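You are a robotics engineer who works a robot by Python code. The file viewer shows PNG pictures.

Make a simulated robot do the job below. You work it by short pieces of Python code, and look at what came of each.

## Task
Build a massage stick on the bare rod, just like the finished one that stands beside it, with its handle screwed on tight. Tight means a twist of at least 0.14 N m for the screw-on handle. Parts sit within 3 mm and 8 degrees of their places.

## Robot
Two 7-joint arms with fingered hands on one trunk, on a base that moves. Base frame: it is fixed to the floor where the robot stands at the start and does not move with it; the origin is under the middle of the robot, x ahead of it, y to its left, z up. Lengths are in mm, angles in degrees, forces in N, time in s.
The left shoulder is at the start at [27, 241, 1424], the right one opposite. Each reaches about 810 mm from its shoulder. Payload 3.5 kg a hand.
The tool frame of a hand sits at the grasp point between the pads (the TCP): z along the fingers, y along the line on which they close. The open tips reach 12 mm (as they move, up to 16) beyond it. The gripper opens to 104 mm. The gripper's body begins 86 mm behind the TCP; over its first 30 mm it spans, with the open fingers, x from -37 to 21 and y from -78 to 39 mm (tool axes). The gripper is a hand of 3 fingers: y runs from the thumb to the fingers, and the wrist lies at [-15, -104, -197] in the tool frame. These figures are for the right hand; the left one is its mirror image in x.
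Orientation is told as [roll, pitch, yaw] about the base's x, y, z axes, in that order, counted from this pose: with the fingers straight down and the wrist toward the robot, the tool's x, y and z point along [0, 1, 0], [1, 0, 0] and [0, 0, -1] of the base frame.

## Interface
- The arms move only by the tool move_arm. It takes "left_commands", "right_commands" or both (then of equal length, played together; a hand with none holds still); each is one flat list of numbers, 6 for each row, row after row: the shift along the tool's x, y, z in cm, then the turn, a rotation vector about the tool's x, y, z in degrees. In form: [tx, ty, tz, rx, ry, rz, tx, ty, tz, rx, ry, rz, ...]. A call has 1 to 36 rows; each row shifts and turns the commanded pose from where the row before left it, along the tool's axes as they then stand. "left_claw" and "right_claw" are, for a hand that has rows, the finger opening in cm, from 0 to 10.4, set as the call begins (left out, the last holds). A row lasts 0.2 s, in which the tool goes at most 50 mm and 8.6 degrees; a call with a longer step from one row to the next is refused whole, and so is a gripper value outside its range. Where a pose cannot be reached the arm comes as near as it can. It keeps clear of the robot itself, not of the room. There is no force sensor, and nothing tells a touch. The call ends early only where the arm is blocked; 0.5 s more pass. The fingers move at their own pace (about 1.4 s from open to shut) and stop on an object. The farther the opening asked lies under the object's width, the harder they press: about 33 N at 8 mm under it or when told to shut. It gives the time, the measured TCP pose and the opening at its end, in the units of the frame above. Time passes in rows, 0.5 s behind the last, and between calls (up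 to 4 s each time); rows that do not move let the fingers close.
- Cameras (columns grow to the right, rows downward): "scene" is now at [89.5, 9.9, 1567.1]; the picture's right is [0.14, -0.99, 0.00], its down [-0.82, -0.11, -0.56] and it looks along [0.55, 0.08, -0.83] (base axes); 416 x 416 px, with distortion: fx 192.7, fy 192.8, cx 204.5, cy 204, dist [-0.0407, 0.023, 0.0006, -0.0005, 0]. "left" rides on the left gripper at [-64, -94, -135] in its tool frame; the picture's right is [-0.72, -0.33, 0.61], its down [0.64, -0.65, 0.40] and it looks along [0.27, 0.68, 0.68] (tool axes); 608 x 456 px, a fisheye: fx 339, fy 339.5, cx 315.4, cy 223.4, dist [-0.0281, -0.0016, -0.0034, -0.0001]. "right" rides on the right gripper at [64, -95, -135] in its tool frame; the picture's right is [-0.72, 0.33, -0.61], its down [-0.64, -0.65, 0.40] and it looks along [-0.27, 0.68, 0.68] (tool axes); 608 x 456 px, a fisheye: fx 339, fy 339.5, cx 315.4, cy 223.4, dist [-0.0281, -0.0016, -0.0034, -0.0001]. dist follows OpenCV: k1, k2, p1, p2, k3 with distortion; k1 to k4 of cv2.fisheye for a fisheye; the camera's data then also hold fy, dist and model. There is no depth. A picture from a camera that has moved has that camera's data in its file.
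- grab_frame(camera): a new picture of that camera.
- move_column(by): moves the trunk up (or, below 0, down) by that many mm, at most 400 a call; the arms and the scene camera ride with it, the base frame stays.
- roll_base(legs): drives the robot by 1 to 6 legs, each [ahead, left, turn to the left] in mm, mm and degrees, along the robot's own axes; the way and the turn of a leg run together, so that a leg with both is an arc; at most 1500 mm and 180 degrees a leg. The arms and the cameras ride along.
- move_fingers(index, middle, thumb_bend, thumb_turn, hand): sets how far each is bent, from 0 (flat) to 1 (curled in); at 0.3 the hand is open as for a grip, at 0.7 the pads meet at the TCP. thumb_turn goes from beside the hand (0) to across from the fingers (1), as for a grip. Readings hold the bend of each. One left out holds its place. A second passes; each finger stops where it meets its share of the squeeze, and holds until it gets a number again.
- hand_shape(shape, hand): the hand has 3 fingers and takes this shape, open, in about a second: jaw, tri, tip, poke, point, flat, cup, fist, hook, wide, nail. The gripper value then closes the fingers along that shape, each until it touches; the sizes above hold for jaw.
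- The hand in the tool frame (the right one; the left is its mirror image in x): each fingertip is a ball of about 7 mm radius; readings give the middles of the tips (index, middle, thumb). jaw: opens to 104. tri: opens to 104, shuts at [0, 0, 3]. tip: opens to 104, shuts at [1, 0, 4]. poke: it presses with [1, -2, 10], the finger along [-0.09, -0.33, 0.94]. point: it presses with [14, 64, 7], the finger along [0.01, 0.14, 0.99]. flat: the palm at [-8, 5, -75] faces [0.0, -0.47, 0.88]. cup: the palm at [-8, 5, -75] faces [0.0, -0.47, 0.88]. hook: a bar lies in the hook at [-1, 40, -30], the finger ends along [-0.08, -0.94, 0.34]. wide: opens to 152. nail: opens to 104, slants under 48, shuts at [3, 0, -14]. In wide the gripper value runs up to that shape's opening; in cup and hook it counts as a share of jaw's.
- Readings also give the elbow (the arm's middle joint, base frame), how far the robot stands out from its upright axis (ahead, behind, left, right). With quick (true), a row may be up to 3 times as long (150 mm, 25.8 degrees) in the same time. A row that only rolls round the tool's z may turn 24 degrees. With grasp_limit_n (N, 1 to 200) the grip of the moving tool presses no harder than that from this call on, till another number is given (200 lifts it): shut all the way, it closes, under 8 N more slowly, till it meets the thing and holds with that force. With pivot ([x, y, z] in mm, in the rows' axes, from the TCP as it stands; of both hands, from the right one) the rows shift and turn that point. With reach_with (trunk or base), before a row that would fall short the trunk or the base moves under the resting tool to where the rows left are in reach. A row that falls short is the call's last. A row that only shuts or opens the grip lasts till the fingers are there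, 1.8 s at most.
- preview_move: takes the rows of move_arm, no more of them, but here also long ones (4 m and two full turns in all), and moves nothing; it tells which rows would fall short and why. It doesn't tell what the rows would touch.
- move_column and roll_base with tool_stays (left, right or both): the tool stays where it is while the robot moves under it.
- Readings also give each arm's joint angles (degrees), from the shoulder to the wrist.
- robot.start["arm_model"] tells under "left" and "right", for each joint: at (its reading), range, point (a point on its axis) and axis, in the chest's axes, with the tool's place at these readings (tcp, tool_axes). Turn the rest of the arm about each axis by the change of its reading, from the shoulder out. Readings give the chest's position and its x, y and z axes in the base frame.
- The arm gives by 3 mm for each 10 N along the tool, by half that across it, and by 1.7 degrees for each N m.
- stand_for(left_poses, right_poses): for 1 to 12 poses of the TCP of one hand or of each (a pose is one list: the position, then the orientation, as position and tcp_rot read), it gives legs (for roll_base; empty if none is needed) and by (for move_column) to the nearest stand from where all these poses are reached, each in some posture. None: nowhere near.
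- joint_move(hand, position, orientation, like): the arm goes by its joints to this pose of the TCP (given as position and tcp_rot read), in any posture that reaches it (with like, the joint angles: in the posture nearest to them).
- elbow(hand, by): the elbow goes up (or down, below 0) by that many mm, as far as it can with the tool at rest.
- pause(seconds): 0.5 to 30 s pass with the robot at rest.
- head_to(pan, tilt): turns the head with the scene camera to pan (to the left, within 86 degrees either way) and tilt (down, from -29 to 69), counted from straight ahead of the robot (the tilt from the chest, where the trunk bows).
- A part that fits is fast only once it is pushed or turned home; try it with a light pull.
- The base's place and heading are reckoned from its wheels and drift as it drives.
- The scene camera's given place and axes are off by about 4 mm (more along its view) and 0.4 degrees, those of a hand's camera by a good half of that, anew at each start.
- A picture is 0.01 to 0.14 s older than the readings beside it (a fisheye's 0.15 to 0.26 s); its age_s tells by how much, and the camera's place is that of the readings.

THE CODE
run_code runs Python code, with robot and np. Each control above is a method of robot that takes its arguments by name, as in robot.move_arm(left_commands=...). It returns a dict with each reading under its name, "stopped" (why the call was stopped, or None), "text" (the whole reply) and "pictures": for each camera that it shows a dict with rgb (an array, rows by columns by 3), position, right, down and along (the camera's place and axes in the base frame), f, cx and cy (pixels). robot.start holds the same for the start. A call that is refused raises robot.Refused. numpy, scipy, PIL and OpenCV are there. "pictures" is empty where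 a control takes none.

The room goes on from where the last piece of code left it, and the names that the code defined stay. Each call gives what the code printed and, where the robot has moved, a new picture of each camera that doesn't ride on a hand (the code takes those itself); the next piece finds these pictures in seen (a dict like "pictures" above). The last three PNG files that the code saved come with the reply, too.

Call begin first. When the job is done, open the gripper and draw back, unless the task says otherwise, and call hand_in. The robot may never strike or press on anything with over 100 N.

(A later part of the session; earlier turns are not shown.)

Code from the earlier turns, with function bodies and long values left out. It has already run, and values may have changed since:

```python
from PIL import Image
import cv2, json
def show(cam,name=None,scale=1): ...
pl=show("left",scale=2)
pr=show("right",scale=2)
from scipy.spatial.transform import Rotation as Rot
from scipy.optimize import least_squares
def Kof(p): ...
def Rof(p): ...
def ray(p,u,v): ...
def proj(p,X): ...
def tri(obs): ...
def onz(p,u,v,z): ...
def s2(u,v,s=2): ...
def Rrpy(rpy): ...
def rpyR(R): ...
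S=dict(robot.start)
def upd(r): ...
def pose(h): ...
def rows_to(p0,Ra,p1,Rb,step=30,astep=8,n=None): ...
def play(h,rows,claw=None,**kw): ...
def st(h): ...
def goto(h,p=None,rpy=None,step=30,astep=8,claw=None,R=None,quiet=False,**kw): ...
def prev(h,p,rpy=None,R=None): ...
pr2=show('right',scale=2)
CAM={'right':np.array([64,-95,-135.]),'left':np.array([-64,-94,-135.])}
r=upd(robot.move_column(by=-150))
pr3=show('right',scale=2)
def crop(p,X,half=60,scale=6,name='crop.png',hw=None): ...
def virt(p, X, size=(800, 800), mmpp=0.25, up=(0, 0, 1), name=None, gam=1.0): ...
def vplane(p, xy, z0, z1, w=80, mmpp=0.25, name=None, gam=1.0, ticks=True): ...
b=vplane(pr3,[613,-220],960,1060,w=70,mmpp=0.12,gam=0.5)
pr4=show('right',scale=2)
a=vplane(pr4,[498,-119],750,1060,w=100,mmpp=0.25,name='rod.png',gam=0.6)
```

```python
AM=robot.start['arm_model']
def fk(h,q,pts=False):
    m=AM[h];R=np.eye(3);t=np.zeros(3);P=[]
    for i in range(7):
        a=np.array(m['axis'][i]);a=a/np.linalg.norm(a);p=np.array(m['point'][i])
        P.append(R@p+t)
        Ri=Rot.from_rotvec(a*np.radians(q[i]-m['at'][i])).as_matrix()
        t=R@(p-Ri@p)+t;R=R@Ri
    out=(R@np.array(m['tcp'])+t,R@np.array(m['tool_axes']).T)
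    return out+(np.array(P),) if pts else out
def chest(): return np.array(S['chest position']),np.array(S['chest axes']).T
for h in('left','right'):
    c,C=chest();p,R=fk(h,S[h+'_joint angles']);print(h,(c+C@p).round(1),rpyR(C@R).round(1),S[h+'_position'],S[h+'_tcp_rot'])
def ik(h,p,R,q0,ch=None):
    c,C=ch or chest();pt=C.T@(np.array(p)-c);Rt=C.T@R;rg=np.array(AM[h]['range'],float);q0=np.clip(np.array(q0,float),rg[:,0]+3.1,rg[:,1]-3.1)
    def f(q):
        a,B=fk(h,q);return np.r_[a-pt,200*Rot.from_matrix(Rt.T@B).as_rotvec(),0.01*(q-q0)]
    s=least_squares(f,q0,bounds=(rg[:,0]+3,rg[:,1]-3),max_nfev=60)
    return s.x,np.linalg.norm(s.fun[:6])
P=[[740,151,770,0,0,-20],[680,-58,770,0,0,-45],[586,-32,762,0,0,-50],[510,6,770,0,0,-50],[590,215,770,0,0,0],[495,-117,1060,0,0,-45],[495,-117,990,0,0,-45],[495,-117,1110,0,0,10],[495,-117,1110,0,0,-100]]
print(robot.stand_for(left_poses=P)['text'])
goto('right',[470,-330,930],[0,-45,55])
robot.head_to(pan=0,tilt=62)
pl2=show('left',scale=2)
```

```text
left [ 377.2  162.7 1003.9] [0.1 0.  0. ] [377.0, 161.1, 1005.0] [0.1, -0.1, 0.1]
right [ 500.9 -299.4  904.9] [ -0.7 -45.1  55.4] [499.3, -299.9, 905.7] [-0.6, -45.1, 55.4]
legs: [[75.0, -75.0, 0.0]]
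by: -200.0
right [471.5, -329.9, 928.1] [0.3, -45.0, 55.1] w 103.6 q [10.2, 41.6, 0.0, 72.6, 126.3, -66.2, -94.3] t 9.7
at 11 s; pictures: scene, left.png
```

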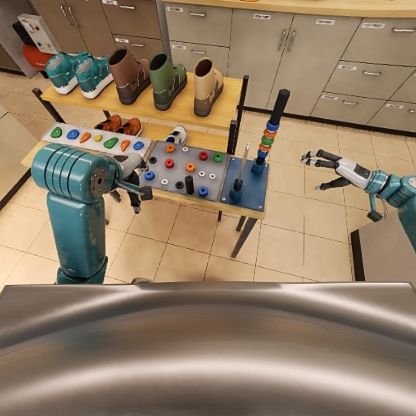

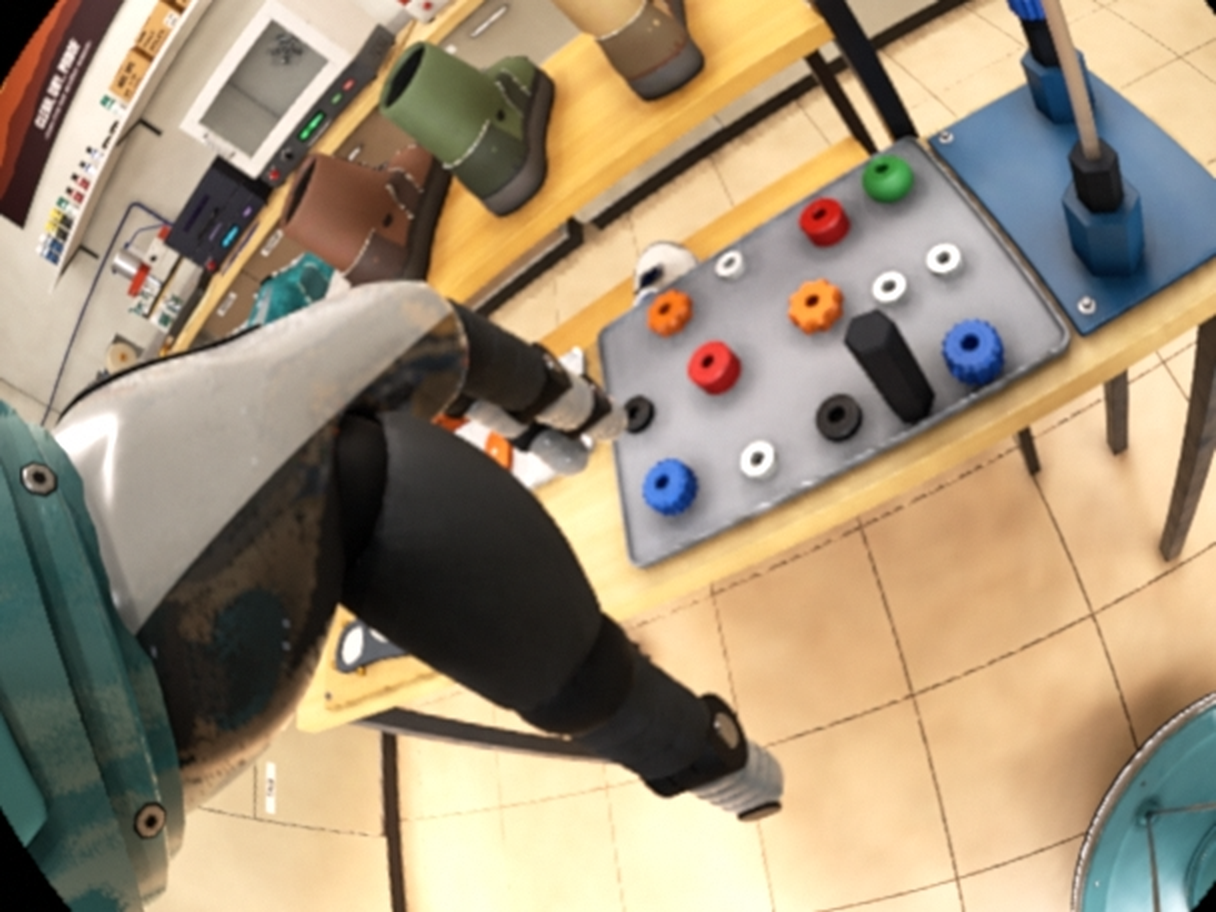

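```python
def ch_for(dx,dy,z):
    # rough model of the bowing trunk
    d=1425-z;pit=np.radians(1+3.5*d/150);x=6.6+21*d/150
    return np.array([x+dx,dy,z]),Rot.from_euler('y',pit).as_matrix()
qs=np.array([30,20,-30,100,10,-80,20.])
for dx,dy,z in [(100,-50,1275),(100,-50,1225),(80,-70,1200),(120,-30,1250)]:
    print(dx,dy,z)
    for p in P:
        q,e=ik('left',p[:3],Rrpy(p[3:]),qs,ch_for(dx,dy,z));print('  ',p,q.round(),round(e,1))
```

```text
100 -50 1275
   [740, 151, 770, 0, 0, -20] [ 58.   4. -34.  12.  54. -29. -33.] 2.5
   [680, -58, 770, 0, 0, -45] [ 56. -14. -25.  12.  40. -33. -43.] 0.8
   [586, -32, 762, 0, 0, -50] [ 31.   7. -42.  68.  34. -49. -20.] 0.0
   [510, 6, 770, 0, 0, -50] [ 20.  21. -46.  92.  30. -52.  -8.] 0.0
   [590, 215, 770, 0, 0, 0] [ 14.  25. -22.  88.  12. -53.  24.] 0.0
   [495, -117, 1060, 0, 0, -45] [  44.   -5.  -45.  115.   23. -106.   17.] 0.0
   [495, -117, 990, 0, 0, -45] [ 36.  -0. -48. 112.  19. -95.  15.] 0.0
   [495, -117, 1110, 0, 0, 10] [  94.   -2.  -83.  106.   56. -112.  109.] 0.0
   [495, -117, 1110, 0, 0, -100] [  57.   -7.  -34.   95.   62. -109.  -29.] 0.0
100 -50 1225
   [740, 151, 770, 0, 0, -20] [ 48.  11. -25.  47.  33. -48. -14.] 0.0
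   [680, -58, 770, 0, 0, -45] [ 47.  -5. -34.  48.  32. -51. -22.] 0.0
   [586, -32, 762, 0, 0, -50] [ 32.  10. -42.  81.  32. -59. -13.] 0.0
   [510, 6, 770, 0, 0, -50] [ 21.  22. -44. 103.  30. -61.  -5.] 0.0
   [590, 215, 770, 0, 0, 0] [ 14.  27. -19.  99.  14. -63.  24.] 0.0
   [495, -117, 1060, 0, 0, -45] [  54.   -6.  -44.  116.   30. -112.   24.] 0.0
   [495, -117, 990, 0, 0, -45] [  42.   -3.  -46.  116.   22. -104.   17.] 0.0
   [495, -117, 1110, 0, 0, 10] [ 104.   -2.  -81.  105.   66. -112.  110.] 0.0
   [495, -117, 1110, 0, 0, -100] [  65.   -9.  -32.   95.   67. -112.  -24.] 0.0
80 -70 1200
   [740, 151, 770, 0, 0, -20] [ 52.  12. -22.  44.  34. -51. -18.] 0.0
   [680, -58, 770, 0, 0, -45] [ 50.  -2. -35.  50.  36. -54. -22.] 0.0
   [586, -32, 762, 0, 0, -50] [ 34.  11. -39.  83.  35. -63. -15.] 0.0
   [510, 6, 770, 0, 0, -50] [ 23.  24. -40. 105.  34. -65.  -7.] 0.0
   [590, 215, 770, 0, 0, 0] [ 18.  29. -17.  99.  19. -66.  21.] 0.0
   [495, -117, 1060, 0, 0, -45] [  61.   -2.  -42.  115.   38. -112.   25.] 0.0
   [495, -117, 990, 0, 0, -45] [  47.   -2.  -42.  116.   26. -107.   16.] 0.0
   [495, -117, 1110, 0, 0, 10] [ 107.    2.  -78.  105.   67. -112.  105.] 0.0
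   [495, -117, 1110, 0, 0, -100] [  71.   -5.  -31.   91.   72. -112.  -24.] 0.0
120 -30 1250
   [740, 151, 770, 0, 0, -20] [ 44.  10. -27.  48.  30. -45. -10.] 0.0
   [680, -58, 770, 0, 0, -45] [ 45.  -7. -36.  45.  30. -46. -20.] 0.0
   [586, -32, 762, 0, 0, -50] [ 29.   8. -45.  78.  29. -54. -11.] 0.0
   [510, 6, 770, 0, 0, -50] [ 19.  20. -47. 101.  25. -58.  -2.] 0.0
   [590, 215, 770, 0, 0, 0] [ 11.  27. -24.  99.  10. -60.  29.] 0.0
   [495, -117, 1060, 0, 0, -45] [  48.   -8.  -48.  116.   23. -111.   23.] 0.0
   [495, -117, 990, 0, 0, -45] [ 41.  -2. -53. 115.  20. -99.  22.] 0.0
   [495, -117, 1110, 0, 0, 10] [ 101.   -7.  -83.  105.   64. -112.  114.] 0.0
   [495, -117, 1110, 0, 0, -100] [  60.  -10.  -35.   97.   63. -110.  -23.] 0.0
at 11 s; pictures: none, as the robot has not moved
```

```python
goto('left',[420,170,1010],[0,0,-20])
r=upd(robot.roll_base(legs=[[100,-60,0]]));print(r['text'])
upd(robot.pause(seconds=0.5))
pl3=show('left',scale=2);pr5=show('right',scale=2)
```

```text
left [419.8, 171.3, 1010.5] [-0.3, 0.2, -20.0] w 103.6 q [22.0, 14.9, -12.9, 132.4, 22.2, -106.7, 8.5] t 11.9
clock: 13.4
left_position: [519.7, 110.5, 1011.0]
left_tcp_rot: [-0.2, 0.0, -19.9]
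left_width: 103.6
left_shape: jaw
left_bend: [0.3, 0.3, 0.3, 0.97]
left_fingertips: [[-6.2, 57.9, 3.2], [11.3, 59.1, 3.8], [0.4, -59.2, 0.8]]
left_joint angles: [21.8, 14.8, -12.8, 132.6, 22.1, -106.4, 8.6]
left_elbow: [260.6, 251.5, 1000.4]
right_position: [569.9, -390.0, 928.7]
right_tcp_rot: [0.5, -45.0, 55.0]
right_width: 103.6
right_shape: jaw
right_bend: [0.3, 0.3, 0.3, 0.97]
right_fingertips: [[6.2, 57.5, 3.3], [-11.5, 59.4, 4.8], [0.0, -58.8, 1.4]]
right_joint angles: [10.1, 41.7, 0.0, 72.9, 126.3, -66.1, -94.1]
right_elbow: [195.9, -499.7, 1053.5]
trunk travel left (down, up): [-368.0, 386.0]
robot x, y, heading: [100.9, -60.9, 0.1]
stands out: [518.0, 240.0, 372.0, 566.0]
chest position: [127.6, -62.3, 1273.0]
chest axes: [[0.9968, 0.0, -0.0801], [0.0, 1.0, 0.0005], [0.0801, -0.0005, 0.9968]]
head pan, tilt: [-0.1, 61.9]
at 14 s; pictures: scene, left.png, right.png
```

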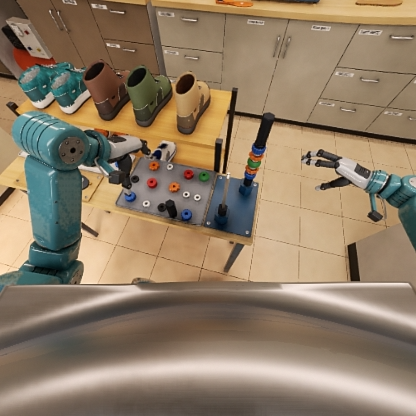

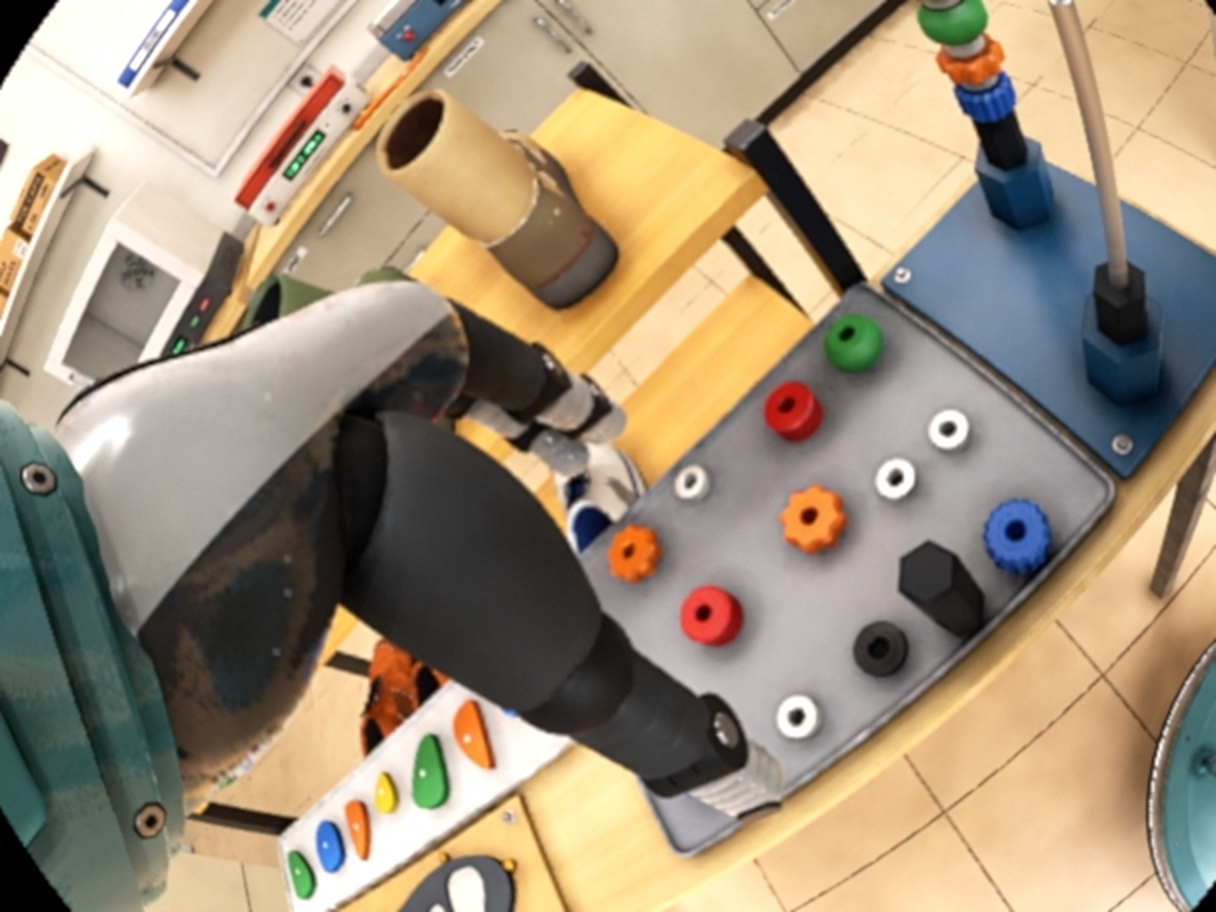

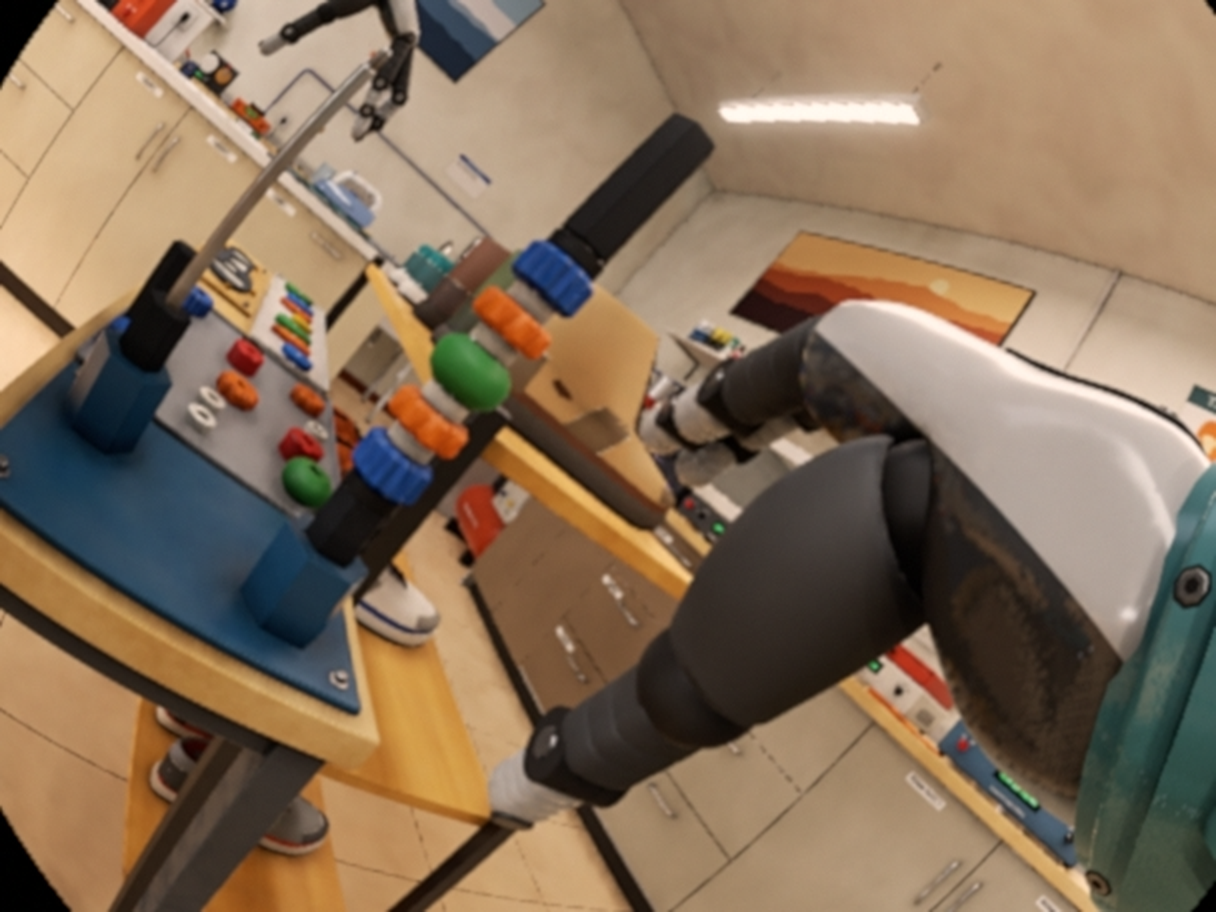

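```python
def snap(cam,wait=0.5):
    if wait: upd(robot.pause(seconds=wait))
    r=robot.grab_frame(camera=cam);upd(r);p=dict(r['pictures'][cam])
    if cam in('left','right'): p['tcp']=pose(cam);p['cam']=cam;p['tips']=np.array(S[cam+'_fingertips'])
    return p
LV=[snap('left')]
for pos,rpy in [([590,190,900],[0,0,-20]),([570,240,890],[0,0,-60]),([640,130,880],[0,0,-55]),([640,60,900],[0,0,-85]),([600,90,920],[0,0,-35]),([620,140,890],[0,0,15]),([620,200,900],[0,15,0]),([600,130,930],[-15,10,-30])]:
    goto('left',pos,rpy);LV.append(snap('left'))
W=np.vstack([np.hstack([p['rgb'] for p in LV[i:i+3]]) for i in(0,3,6)]);Image.fromarray(W).save('views.png')
for p in LV[:3]:
    t,R=p['tcp'];print((R.T@(p['position']-t)).round(2),(R.T@Rof(p)).round(4).tolist())
```

```text
left [590.5, 189.1, 899.3] [-0.2, -0.1, -19.9] w 103.6 q [17.1, 20.7, -6.0, 106.0, 28.8, -78.4, -7.1] t 16.2
left [569.3, 240.8, 890.8] [0.2, -0.1, -60.2] w 103.6 q [22.8, 34.2, -6.4, 89.4, 65.6, -81.7, -53.7] t 18.3
left [639.8, 130.4, 879.1] [0.1, 0.0, -54.9] w 103.6 q [35.3, 18.9, -17.2, 77.9, 50.3, -75.6, -43.1] t 20.4
left [640.8, 59.4, 901.2] [-0.1, 0.1, -85.1] w 103.6 q [49.2, 11.7, -25.6, 61.2, 60.3, -85.5, -67.4] t 22.2
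left [598.6, 91.2, 919.3] [-0.3, -0.3, -34.9] w 103.6 q [25.8, 15.6, -17.4, 103.1, 30.8, -81.2, -10.8] t 24.5
left [619.8, 138.8, 890.6] [0.1, -0.2, 15.3] w 103.6 q [24.2, 12.6, -22.6, 100.5, -3.6, -84.3, 37.8] t 26.8
left [619.6, 200.7, 899.2] [0.2, 15.4, -0.3] w 103.6 q [33.7, 20.4, -16.4, 89.6, 21.6, -91.2, 14.8] t 28.3
left [599.8, 129.1, 929.2] [-14.8, 10.0, -29.9] w 103.6 q [34.2, 19.3, -13.5, 90.9, 44.5, -91.1, -5.0] t 30.0
[ -64.33  -96.21 -134.98] [[-0.7198, 0.6404, 0.2682], [-0.3264, -0.6531, 0.6833], [0.6127, 0.4043, 0.6791]]
[ -63.78  -96.73 -135.48] [[-0.7188, 0.6411, 0.2688], [-0.3261, -0.6524, 0.6841], [0.614, 0.4041, 0.678]]
[ -65.29  -95.47 -135.71] [[-0.7168, 0.6428, 0.2703], [-0.3253, -0.6511, 0.6858], [0.6167, 0.4036, 0.6757]]
at 30 s; pictures: scene, views.png
```

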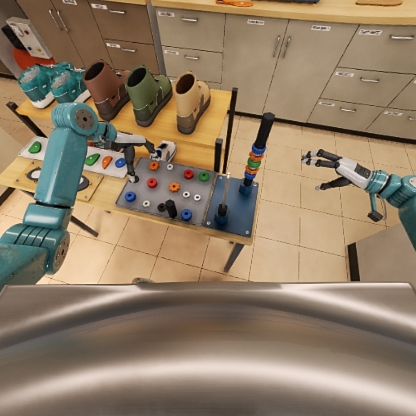

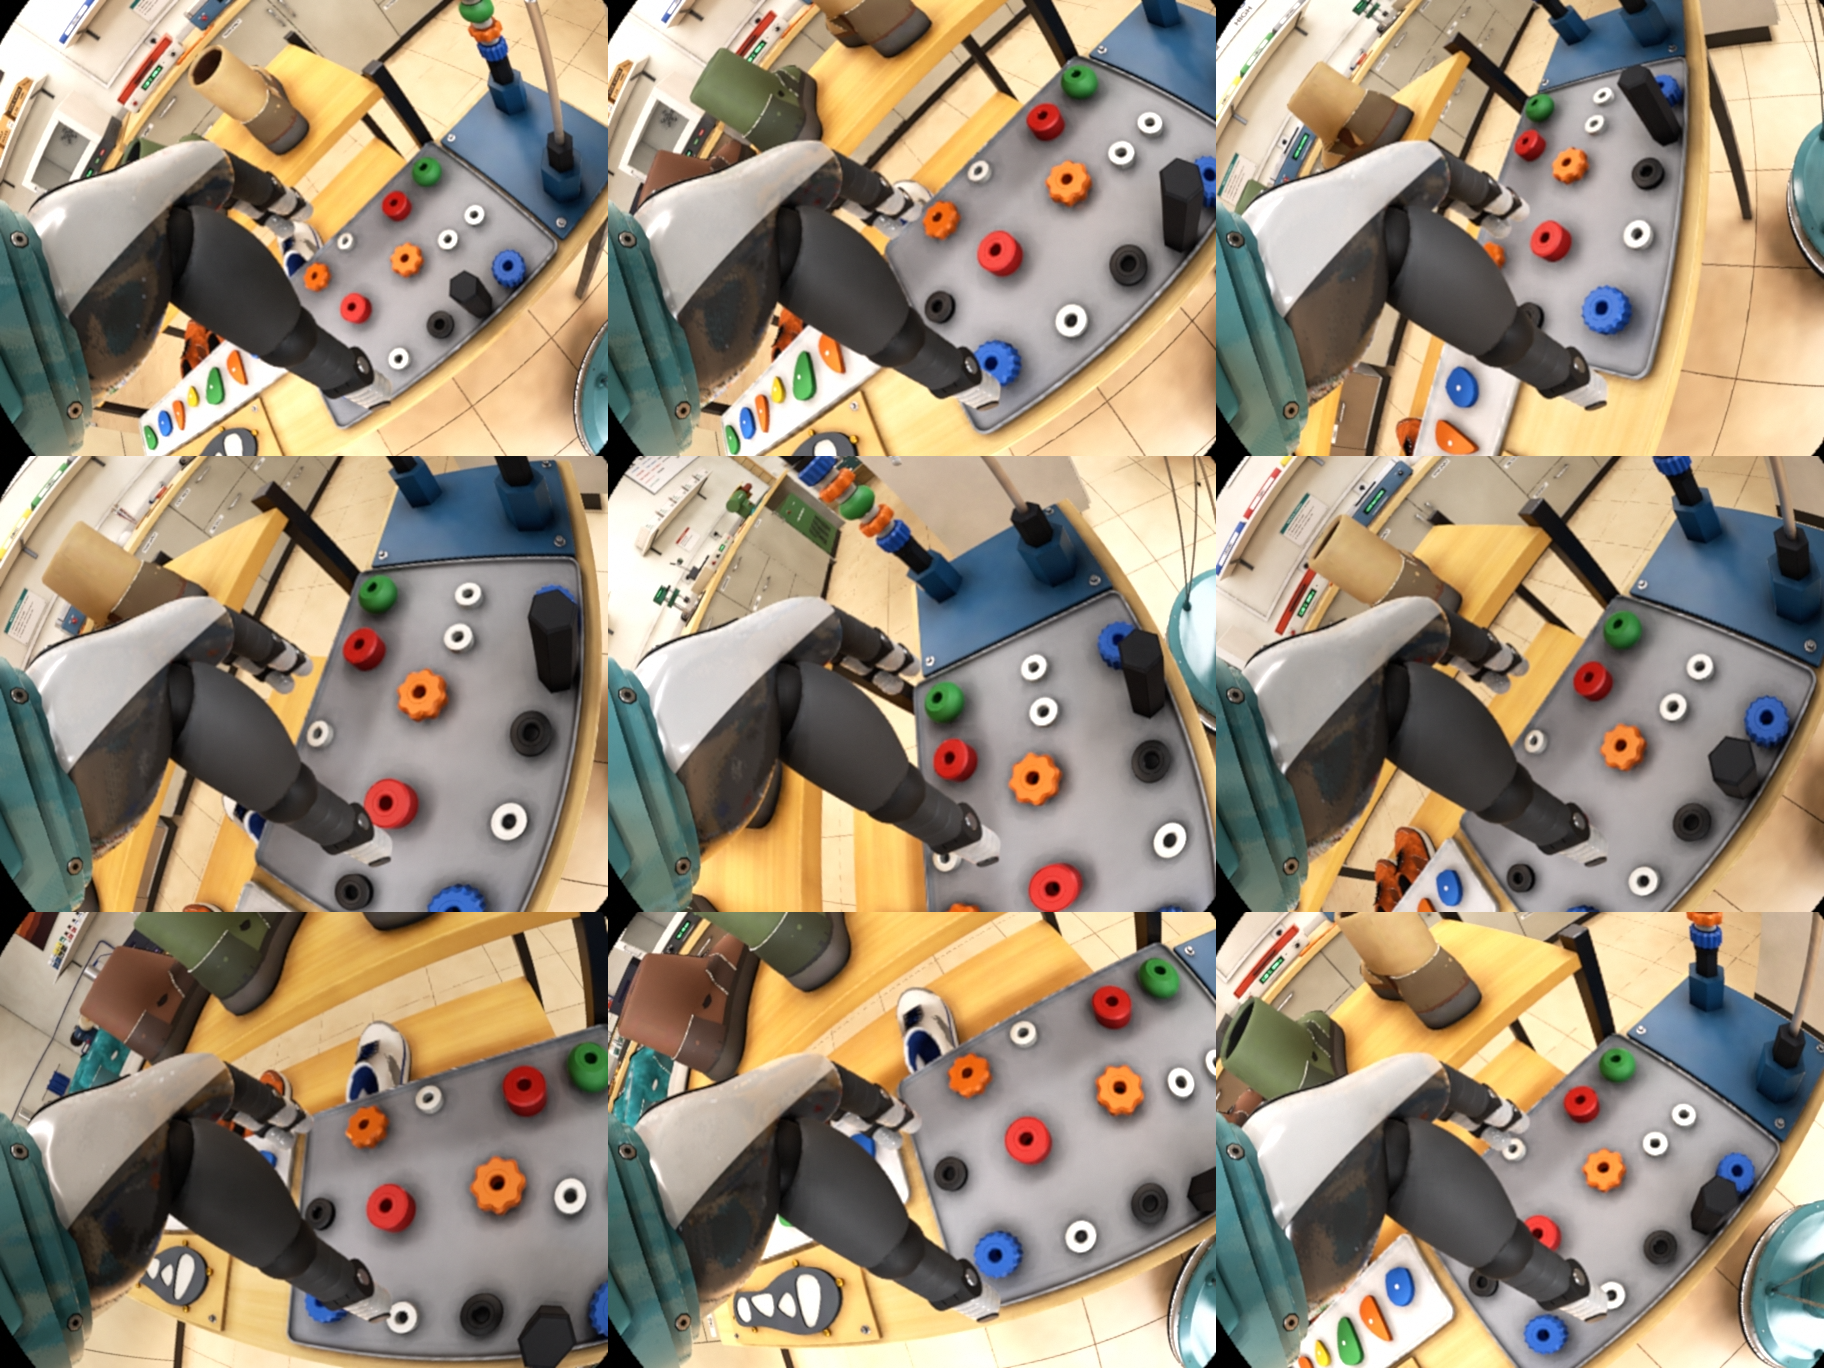

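```python
def top(p,X,w=56,mmpp=0.4,gam=1.0):
    n=int(round(w/mmpp));uu,vv=np.meshgrid(np.arange(n)-n/2,np.arange(n)-n/2)
    Pp=np.array(X,float)+mmpp*np.stack([-vv,-uu,0*uu],-1)
    m=proj(p,Pp.reshape(-1,3)).reshape(n,n,2).astype(np.float32)
    im=cv2.remap(p['rgb'],m[...,0],m[...,1],cv2.INTER_CUBIC)
    if gam!=1: im=(255*(im/255.)**gam).astype(np.uint8)
    return im
def off(i,u,v): return (LV[i],u-608*(i%3),v-456*(i//3))
obs={'green':[(1,1077,75),(3,375,588),(4,940,698),(7,1159,970)],'red1':[(1,1044,114),(3,359,644),(4,950,756),(7,1112,1000)],
'or1':[(1,1067,179),(3,419,691),(4,1032,778),(6,497,1182)],'or2':[(1,938,218),(6,364,1124),(7,967,1072)],
'w1':[(1,1150,122),(3,468,593),(4,1034,666)],'w2':[(1,1121,152),(3,458,636),(4,1043,711),(6,571,1195)],'w3':[(1,1071,321),(2,1637,233),(3,509,822),(7,1081,1236)],
'w4':[(1,978,170),(3,318,733),(6,429,1097),(7,1022,1032)],'k1':[(1,1128,264),(3,531,732),(4,1152,761),(6,481,1315)],'k2':[(1,938,305),(3,351,891),(6,318,1213),(7,950,1173)],
'b1':[(0,508,265),(5,1766,717),(8,1737,1169)],'b2':[(2,1603,308),(7,994,1254),(8,1542,1335)],'red2':[(1,996,250),(3,385,803),(6,387,1204),(7,1025,1137)]}
PT={}
for k,o in obs.items():
    X,e=tri([off(*a) for a in o]);PT[k]=X;print(k,X,e)
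def sheet(PT,views,name):
    rows=[]
    for p in views:
        row=[]
        for k,X in PT.items():
            im=np.ascontiguousarray(top(p,X,w=52,mmpp=0.4,gam=0.5 if k[0]=='k' else 1));cv2.drawMarker(im,(65,65),(255,0,255),0,6);row.append(im)
        rows.append(np.hstack(row))
    Image.fromarray(np.vstack(rows)).save(name)
sheet(PT,LV,'sheet.png')
```

```text
green [677.4 -57.4 788.3] [0.3, 2.2, 1.5, 3.1]
red1 [690.5   4.4 786.2] [1.0, 0.6, 1.6, 2.3]
or1 [630.7  60.4 780.7] [1.2, 1.4, 0.8, 1.2]
or2 [745.  154.9 775.3] [0.7, 0.5, 0.7]
w1 [581.9 -28.9 777.6] [0.9, 0.8, 0.2]
w2 [597.1  11.9 774.3] [0.8, 1.0, 0.7, 0.9]
w3 [558.8 162.7 776.2] [1.7, 1.2, 0.5, 2.0]
w4 [738.   85.8 772.4] [0.3, 1.8, 0.2, 1.9]
k1 [542.9 102.1 774.4] [0.7, 1.3, 1.2, 0.9]
k2 [676.1 225.  774.9] [0.6, 1.3, 0.4, 1.0]
b1 [509.2   7.1 787.1] [1.6, 1.0, 0.6]
b2 [588.9 227.4 787.1] [2.3, 2.1, 0.5]
red2 [653.5 150.2 781.7] [1.0, 1.6, 0.6, 1.6]
at 30 s; pictures: sheet.png
```

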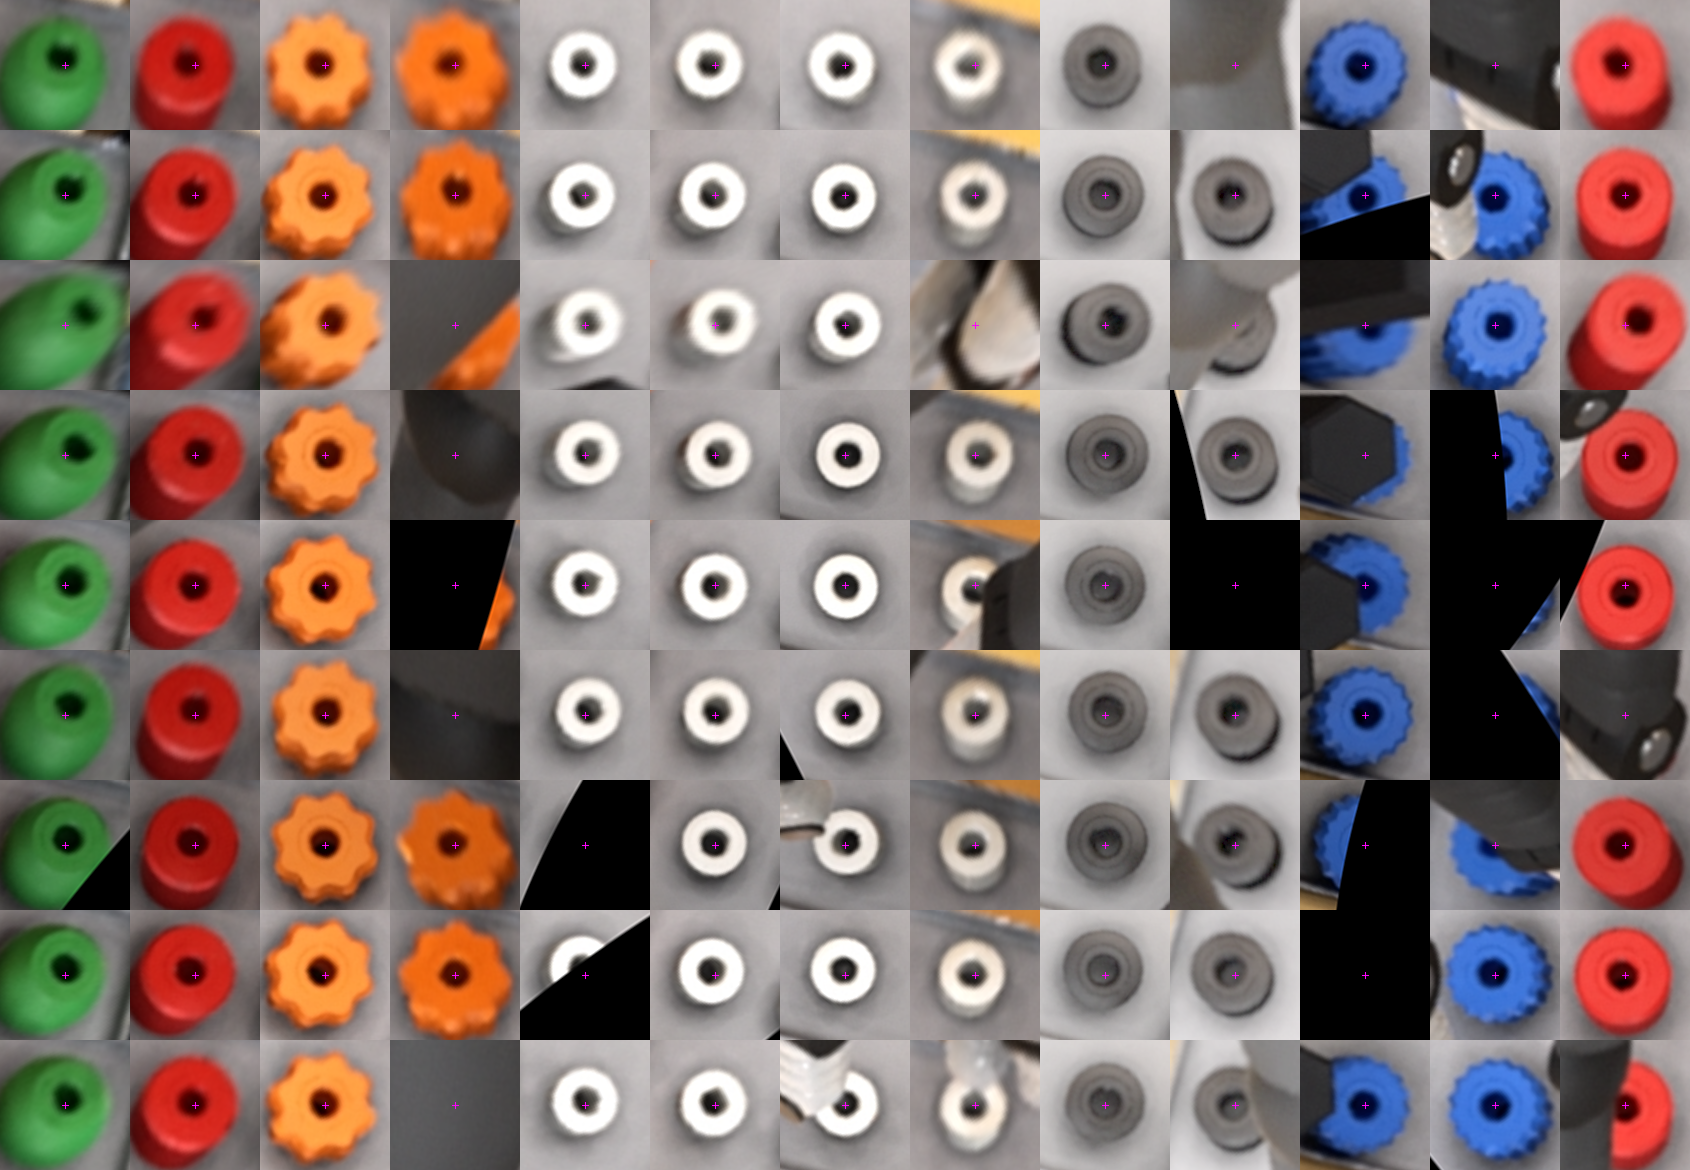

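```python
from scipy.ndimage import map_coordinates,gaussian_filter
def sample(p,Pw,img):
    m=proj(p,Pw.reshape(-1,3));return map_coordinates(img,[m[:,1],m[:,0]],order=3,mode='constant',prefilter=True).reshape(Pw.shape[:-1])
def fitcircle(p,X,r0,img,sign=1,dr=3.0,iters=3,angs=None,fixr=False):
    X=np.array(X,float);th=np.radians(np.arange(0,360,7.5) if angs is None else angs);r=r0
    for it in range(iters):
        rs=np.arange(r-dr,r+dr,0.1)
        Pw=X+rs[None,:,None]*np.stack([np.cos(th),np.sin(th),0*th],-1)[:,None,:]
        I=sample(p,Pw,img);G=sign*np.gradient(gaussian_filter(I,(0,3)),axis=1)
        j=G.argmax(1);g=G.max(1);E=X[:2]+rs[j][:,None]*np.stack([np.cos(th),np.sin(th)],-1);w=np.sqrt(np.clip(g/max(np.median(g),1e-6),0,1))
        f=lambda a:w*(np.linalg.norm(E-a[:2],axis=1)-(r0 if fixr else a[2]))
        s=least_squares(f,[X[0],X[1],r],loss='soft_l1',f_scale=0.25);X[:2]=s.x[:2];r=r0 if fixr else s.x[2];dr=max(1.5,dr*0.7)
    return X,r,np.median(abs(s.fun))
ch={'g':1,'r':0,'o':0,'w':1,'b':2,'k':1}
bad={'or2':[2,3,4,5,8],'w1':[6,7],'w3':[6,8],'w4':[2,4,8],'k2':[0,2,4,8],'b1':[1,2,3,4,6],'b2':[0,1,3,4,5,6],'red2':[5,8],'green':[2]}
OB=[]
for k,X in PT.items():
    out=[]
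    for i,p in enumerate(LV):
        if i in bad.get(k,[]) or k[0]=='k': continue
        img=p['rgb'][...,ch[k[0]]].astype(float)
        c,r,e=fitcircle(p,X,6,img,dr=4)
        out.append((i,round(r,1),round(e,2)))
        if e<0.25 and 5<r<7.3: OB.append((i,k,proj(p,c)[0]))
    print(k,out)
names=sorted(set(o[1] for o in OB))
def corr(p,d):
    q=dict(p);R=Rof(p);q['position']=p['position']+R@d[:3];R2=R@Rot.from_rotvec(np.radians(d[3:6])).as_matrix()
    q['right'],q['down'],q['along']=R2.T;return q
def res(x,per):
    d=x[:6];X=x[6:6+3*len(names)].reshape(-1,3);e=x[6+3*len(names):].reshape(-1,6)
    cs=[corr(p,d+(e[i] if per else 0)) for i,p in enumerate(LV)]
    r=[(proj(cs[i],X[names.index(k)])[0]-uv)/0.35 for i,k,uv in OB]
    return np.r_[np.concatenate(r),d[:3]/2.5,d[3:]/0.3,(e/np.array([.4,.4,.4,.1,.1,.1])).ravel()]
for per in(0,1):
    x0=np.r_[np.zeros(6),np.concatenate([PT[k] for k in names]),np.zeros(6*len(LV))]
    s=least_squares(res,x0,args=(per,),loss='soft_l1');print('mount',s.x[:6].round(2),'rms px',np.sqrt(np.mean(s.fun[:2*len(OB)]**2))*.35)
    cov=np.linalg.inv(s.jac.T@s.jac);print('sd',np.sqrt(np.diag(cov))[:9].round(2))
    for j,k in enumerate(names): print(k,s.x[6+3*j:9+3*j].round(1))
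    if per: print(s.x[6+3*len(names):].reshape(-1,6).round(2))
```

```text
green [(0, np.float64(5.4), np.float64(0.38)), (1, np.float64(5.5), np.float64(0.2)), (3, np.float64(5.3), np.float64(0.25)), (4, np.float64(6.0), np.float64(0.19)), (5, np.float64(5.4), np.float64(0.29)), (6, np.float64(5.6), np.float64(0.16)), (7, np.float64(5.6), np.float64(0.24)), (8, np.float64(5.4), np.float64(0.32))]
red1 [(0, np.float64(5.1), np.float64(0.15)), (1, np.float64(5.5), np.float64(0.14)), (2, np.float64(4.8), np.float64(0.22)), (3, np.float64(5.5), np.float64(0.13)), (4, np.float64(5.7), np.float64(0.16)), (5, np.float64(5.5), np.float64(0.14)), (6, np.float64(5.8), np.float64(0.16)), (7, np.float64(5.7), np.float64(0.15)), (8, np.float64(5.3), np.float64(0.17))]
or1 [(0, np.float64(5.4), np.float64(0.15)), (1, np.float64(5.4), np.float64(0.16)), (2, np.float64(5.3), np.float64(0.28)), (3, np.float64(5.7), np.float64(0.14)), (4, np.float64(5.5), np.float64(0.07)), (5, np.float64(5.5), np.float64(0.14)), (6, np.float64(5.7), np.float64(0.09)), (7, np.float64(5.6), np.float64(0.13)), (8, np.float64(5.5), np.float64(0.14))]
or2 [(0, np.float64(5.0), np.float64(0.15)), (1, np.float64(5.6), np.float64(0.15)), (6, np.float64(5.4), np.float64(0.16)), (7, np.float64(5.5), np.float64(0.13))]
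w1 [(0, np.float64(5.3), np.float64(0.13)), (1, np.float64(5.2), np.float64(0.11)), (2, np.float64(4.8), np.float64(0.17)), (3, np.float64(5.3), np.float64(0.13)), (4, np.float64(5.3), np.float64(0.06)), (5, np.float64(5.2), np.float64(0.06)), (8, np.float64(5.4), np.float64(0.07))]
w2 [(0, np.float64(5.2), np.float64(0.12)), (1, np.float64(5.5), np.float64(0.16)), (2, np.float64(5.1), np.float64(0.2)), (3, np.float64(5.3), np.float64(0.06)), (4, np.float64(5.5), np.float64(0.06)), (5, np.float64(5.5), np.float64(0.1)), (6, np.float64(5.4), np.float64(0.06)), (7, np.float64(5.5), np.float64(0.05)), (8, np.float64(5.3), np.float64(0.15))]
w3 [(0, np.float64(5.3), np.float64(0.14)), (1, np.float64(5.4), np.float64(0.12)), (2, np.float64(5.3), np.float64(0.16)), (3, np.float64(5.2), np.float64(0.06)), (4, np.float64(5.2), np.float64(0.05)), (5, np.float64(5.3), np.float64(0.06)), (7, np.float64(5.2), np.float64(0.07))]
w4 [(0, np.float64(5.1), np.float64(0.23)), (1, np.float64(5.3), np.float64(0.14)), (3, np.float64(5.4), np.float64(0.24)), (5, np.float64(5.1), np.float64(0.26)), (6, np.float64(5.3), np.float64(0.15)), (7, np.float64(5.5), np.float64(0.16))]
k1 []
k2 []
b1 [(0, np.float64(5.8), np.float64(0.17)), (5, np.float64(5.9), np.float64(0.17)), (7, np.float64(6.0), np.float64(0.0)), (8, np.float64(5.7), np.float64(0.17))]
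b2 [(2, np.float64(5.6), np.float64(0.13)), (7, np.float64(5.8), np.float64(0.07)), (8, np.float64(5.8), np.float64(0.12))]
red2 [(0, np.float64(5.5), np.float64(0.33)), (1, np.float64(5.6), np.float64(0.2)), (2, np.float64(5.5), np.float64(0.09)), (3, np.float64(5.8), np.float64(0.05)), (4, np.float64(5.8), np.float64(0.07)), (6, np.float64(5.8), np.float64(0.13)), (7, np.float64(5.8), np.float64(0.17))]
mount [ 0.23  4.46  1.19  0.48  0.27 -0.23] rms px 0.5879941331521659
sd [0.64 0.62 0.49 0.09 0.09 0.1  0.41 0.57 1.27]
b1 [507.8   8.7 787.8]
b2 [587.4 227.3 786.3]
green [677.7 -57.5 788.5]
or1 [630.7  61.1 777.6]
or2 [742.5 154.7 776.2]
red1 [690.    6.  785.2]
red2 [649.1 150.4 785.7]
w1 [582.7 -29.8 774.2]
w2 [596.5  13.2 774.1]
w3 [559.  163.2 773.5]
w4 [736.1  86.7 771.7]
mount [-0.2   2.02  1.09  0.06  0.35 -0.07] rms px 0.17028286874726095
sd [1.33 0.99 1.34 0.17 0.16 0.18 0.75 0.85 2.29]
b1 [507.8   8.5 787.8]
b2 [587.5 227.7 785.5]
green [677.  -56.5 789.8]
or1 [630.1  61.2 779.1]
or2 [739.3 154.1 779.6]
red1 [689.3   6.5 786.1]
red2 [649.2 150.5 785.6]
w1 [582.8 -30.  773.7]
w2 [596.7  12.9 773.3]
w3 [558.7 163.3 773.1]
w4 [734.1  87.  774. ]
[[-0.   -0.32  0.11  0.15 -0.03 -0.08]
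 [-0.04 -0.45  0.42  0.07 -0.03 -0.04]
 [ 0.11  0.31 -0.05 -0.07  0.08  0.07]
 [-0.02  0.24 -0.17 -0.06  0.02  0.01]
 [-0.22 -0.21  0.11  0.09 -0.03  0.02]
 [ 0.15  0.19 -0.29 -0.09  0.06 -0.  ]
 [-0.19  0.17  0.03 -0.08 -0.07 -0.03]
 [ 0.43  0.11 -0.02  0.02  0.08  0.01]
 [-0.12 -0.11 -0.04  0.02 -0.03  0.02]]
at 30 s; pictures: none, as the robot has not moved
```

```python
DL=s.x[:6].copy()
for j,k in enumerate(names): PT[k]=s.x[6+3*j:9+3*j].copy()
LVc=[corr(p,DL+s.x[6+3*len(names):].reshape(-1,6)[i]) for i,p in enumerate(LV)]
Image.fromarray(np.vstack([np.hstack([top(LVc[i],PT[k],w=44,mmpp=0.14,gam=0.45) for i in v]) for k,v in(('k1',[1,3,4,6]),('k2',[1,3,6,7]))])).save('blacks.png')
upd(robot.hand_shape(shape='fist',hand='right'))
goto('right',[500,-340,930],[0,-45,50])
R=Rrpy([0,-45,42]);cam=np.array([372,-300,955.]);p=cam-R@CAM['right'];print(p)
prev('right',p,R=R)
```

```text
right [500.7, -340.4, 930.4] [-0.2, -44.9, 50.2] w 0.0 q [-14.4, 38.8, 9.2, 100.7, 123.3, -50.1, -89.9] t 33.2
[ 535.68539027 -238.7375073   926.71572875]
every row is in reach
right fingertips at the last pose, as now bent (base frame): [[498.0, -264.0, 965.0], [507.0, -277.0, 963.0], [521.0, -225.0, 953.0]]
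at 33 s; pictures: scene, blacks.png
```

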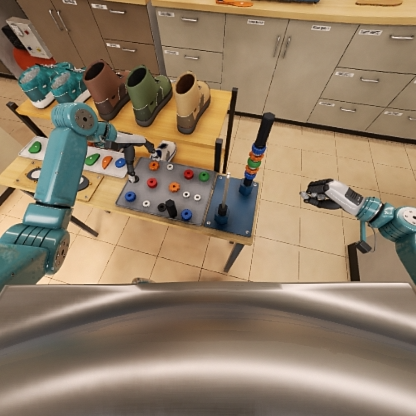

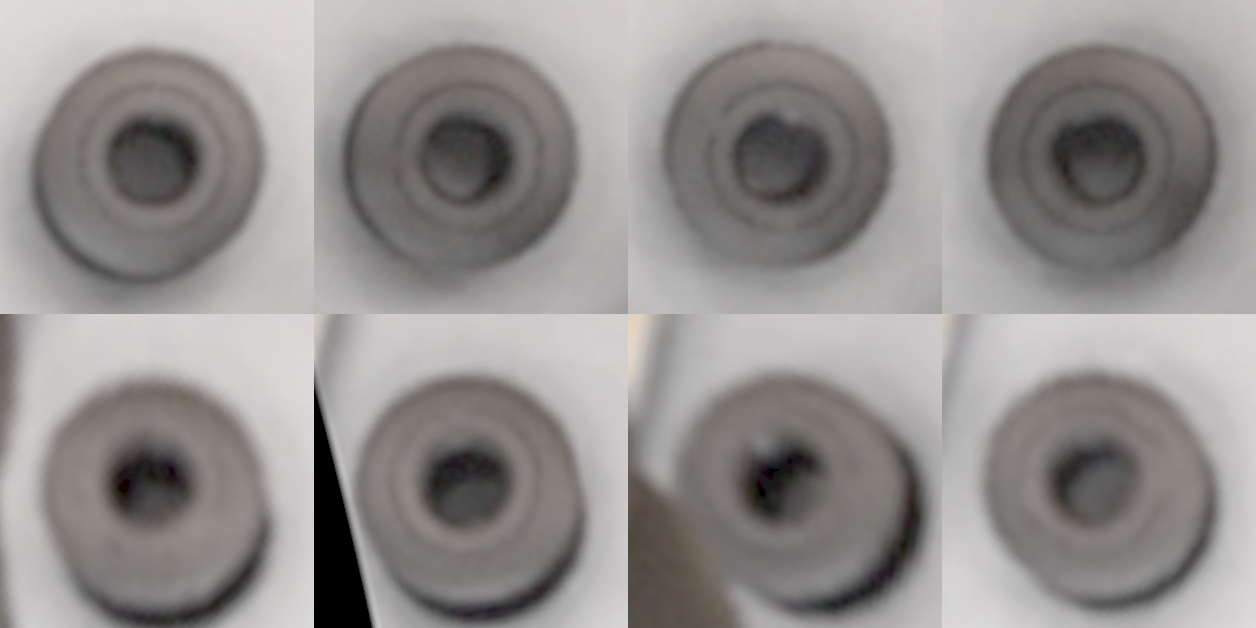

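```python
OBS_P,OBS_R=np.array([530,-240,925.]),[0,-45,44]
goto('right',[490,-270,925],OBS_R)
goto('right',OBS_P,OBS_R,step=15)
q1=snap('right');Image.fromarray(q1['rgb']).resize((1216,912),Image.LANCZOS).save('right.png')
vplane(q1,[495,-116],990,1050,w=60,mmpp=0.08,name='rod.png')
goto('left',[560,10,1090],[0,0,-45])
l1=snap('left');Image.fromarray(l1['rgb']).resize((1216,912),Image.LANCZOS).save('left.png')
```

```text
right [490.2, -270.2, 925.5] [0.1, -45.0, 43.7] w 0.0 q [-19.4, 34.5, 1.0, 113.3, 112.6, -31.7, -84.1] t 34.2
right [529.3, -238.0, 924.8] [0.1, -45.1, 44.3] w 0.0 q [-8.5, 35.0, -8.7, 109.2, 106.9, -27.3, -77.9] t 35.3
left [559.9, 10.1, 1088.5] [-0.1, -0.1, -45.1] w 103.6 q [51.2, 17.0, -31.4, 115.2, 46.7, -101.8, 10.0] t 37.8
at 38 s; pictures: scene, right.png, rod.png, left.png
```

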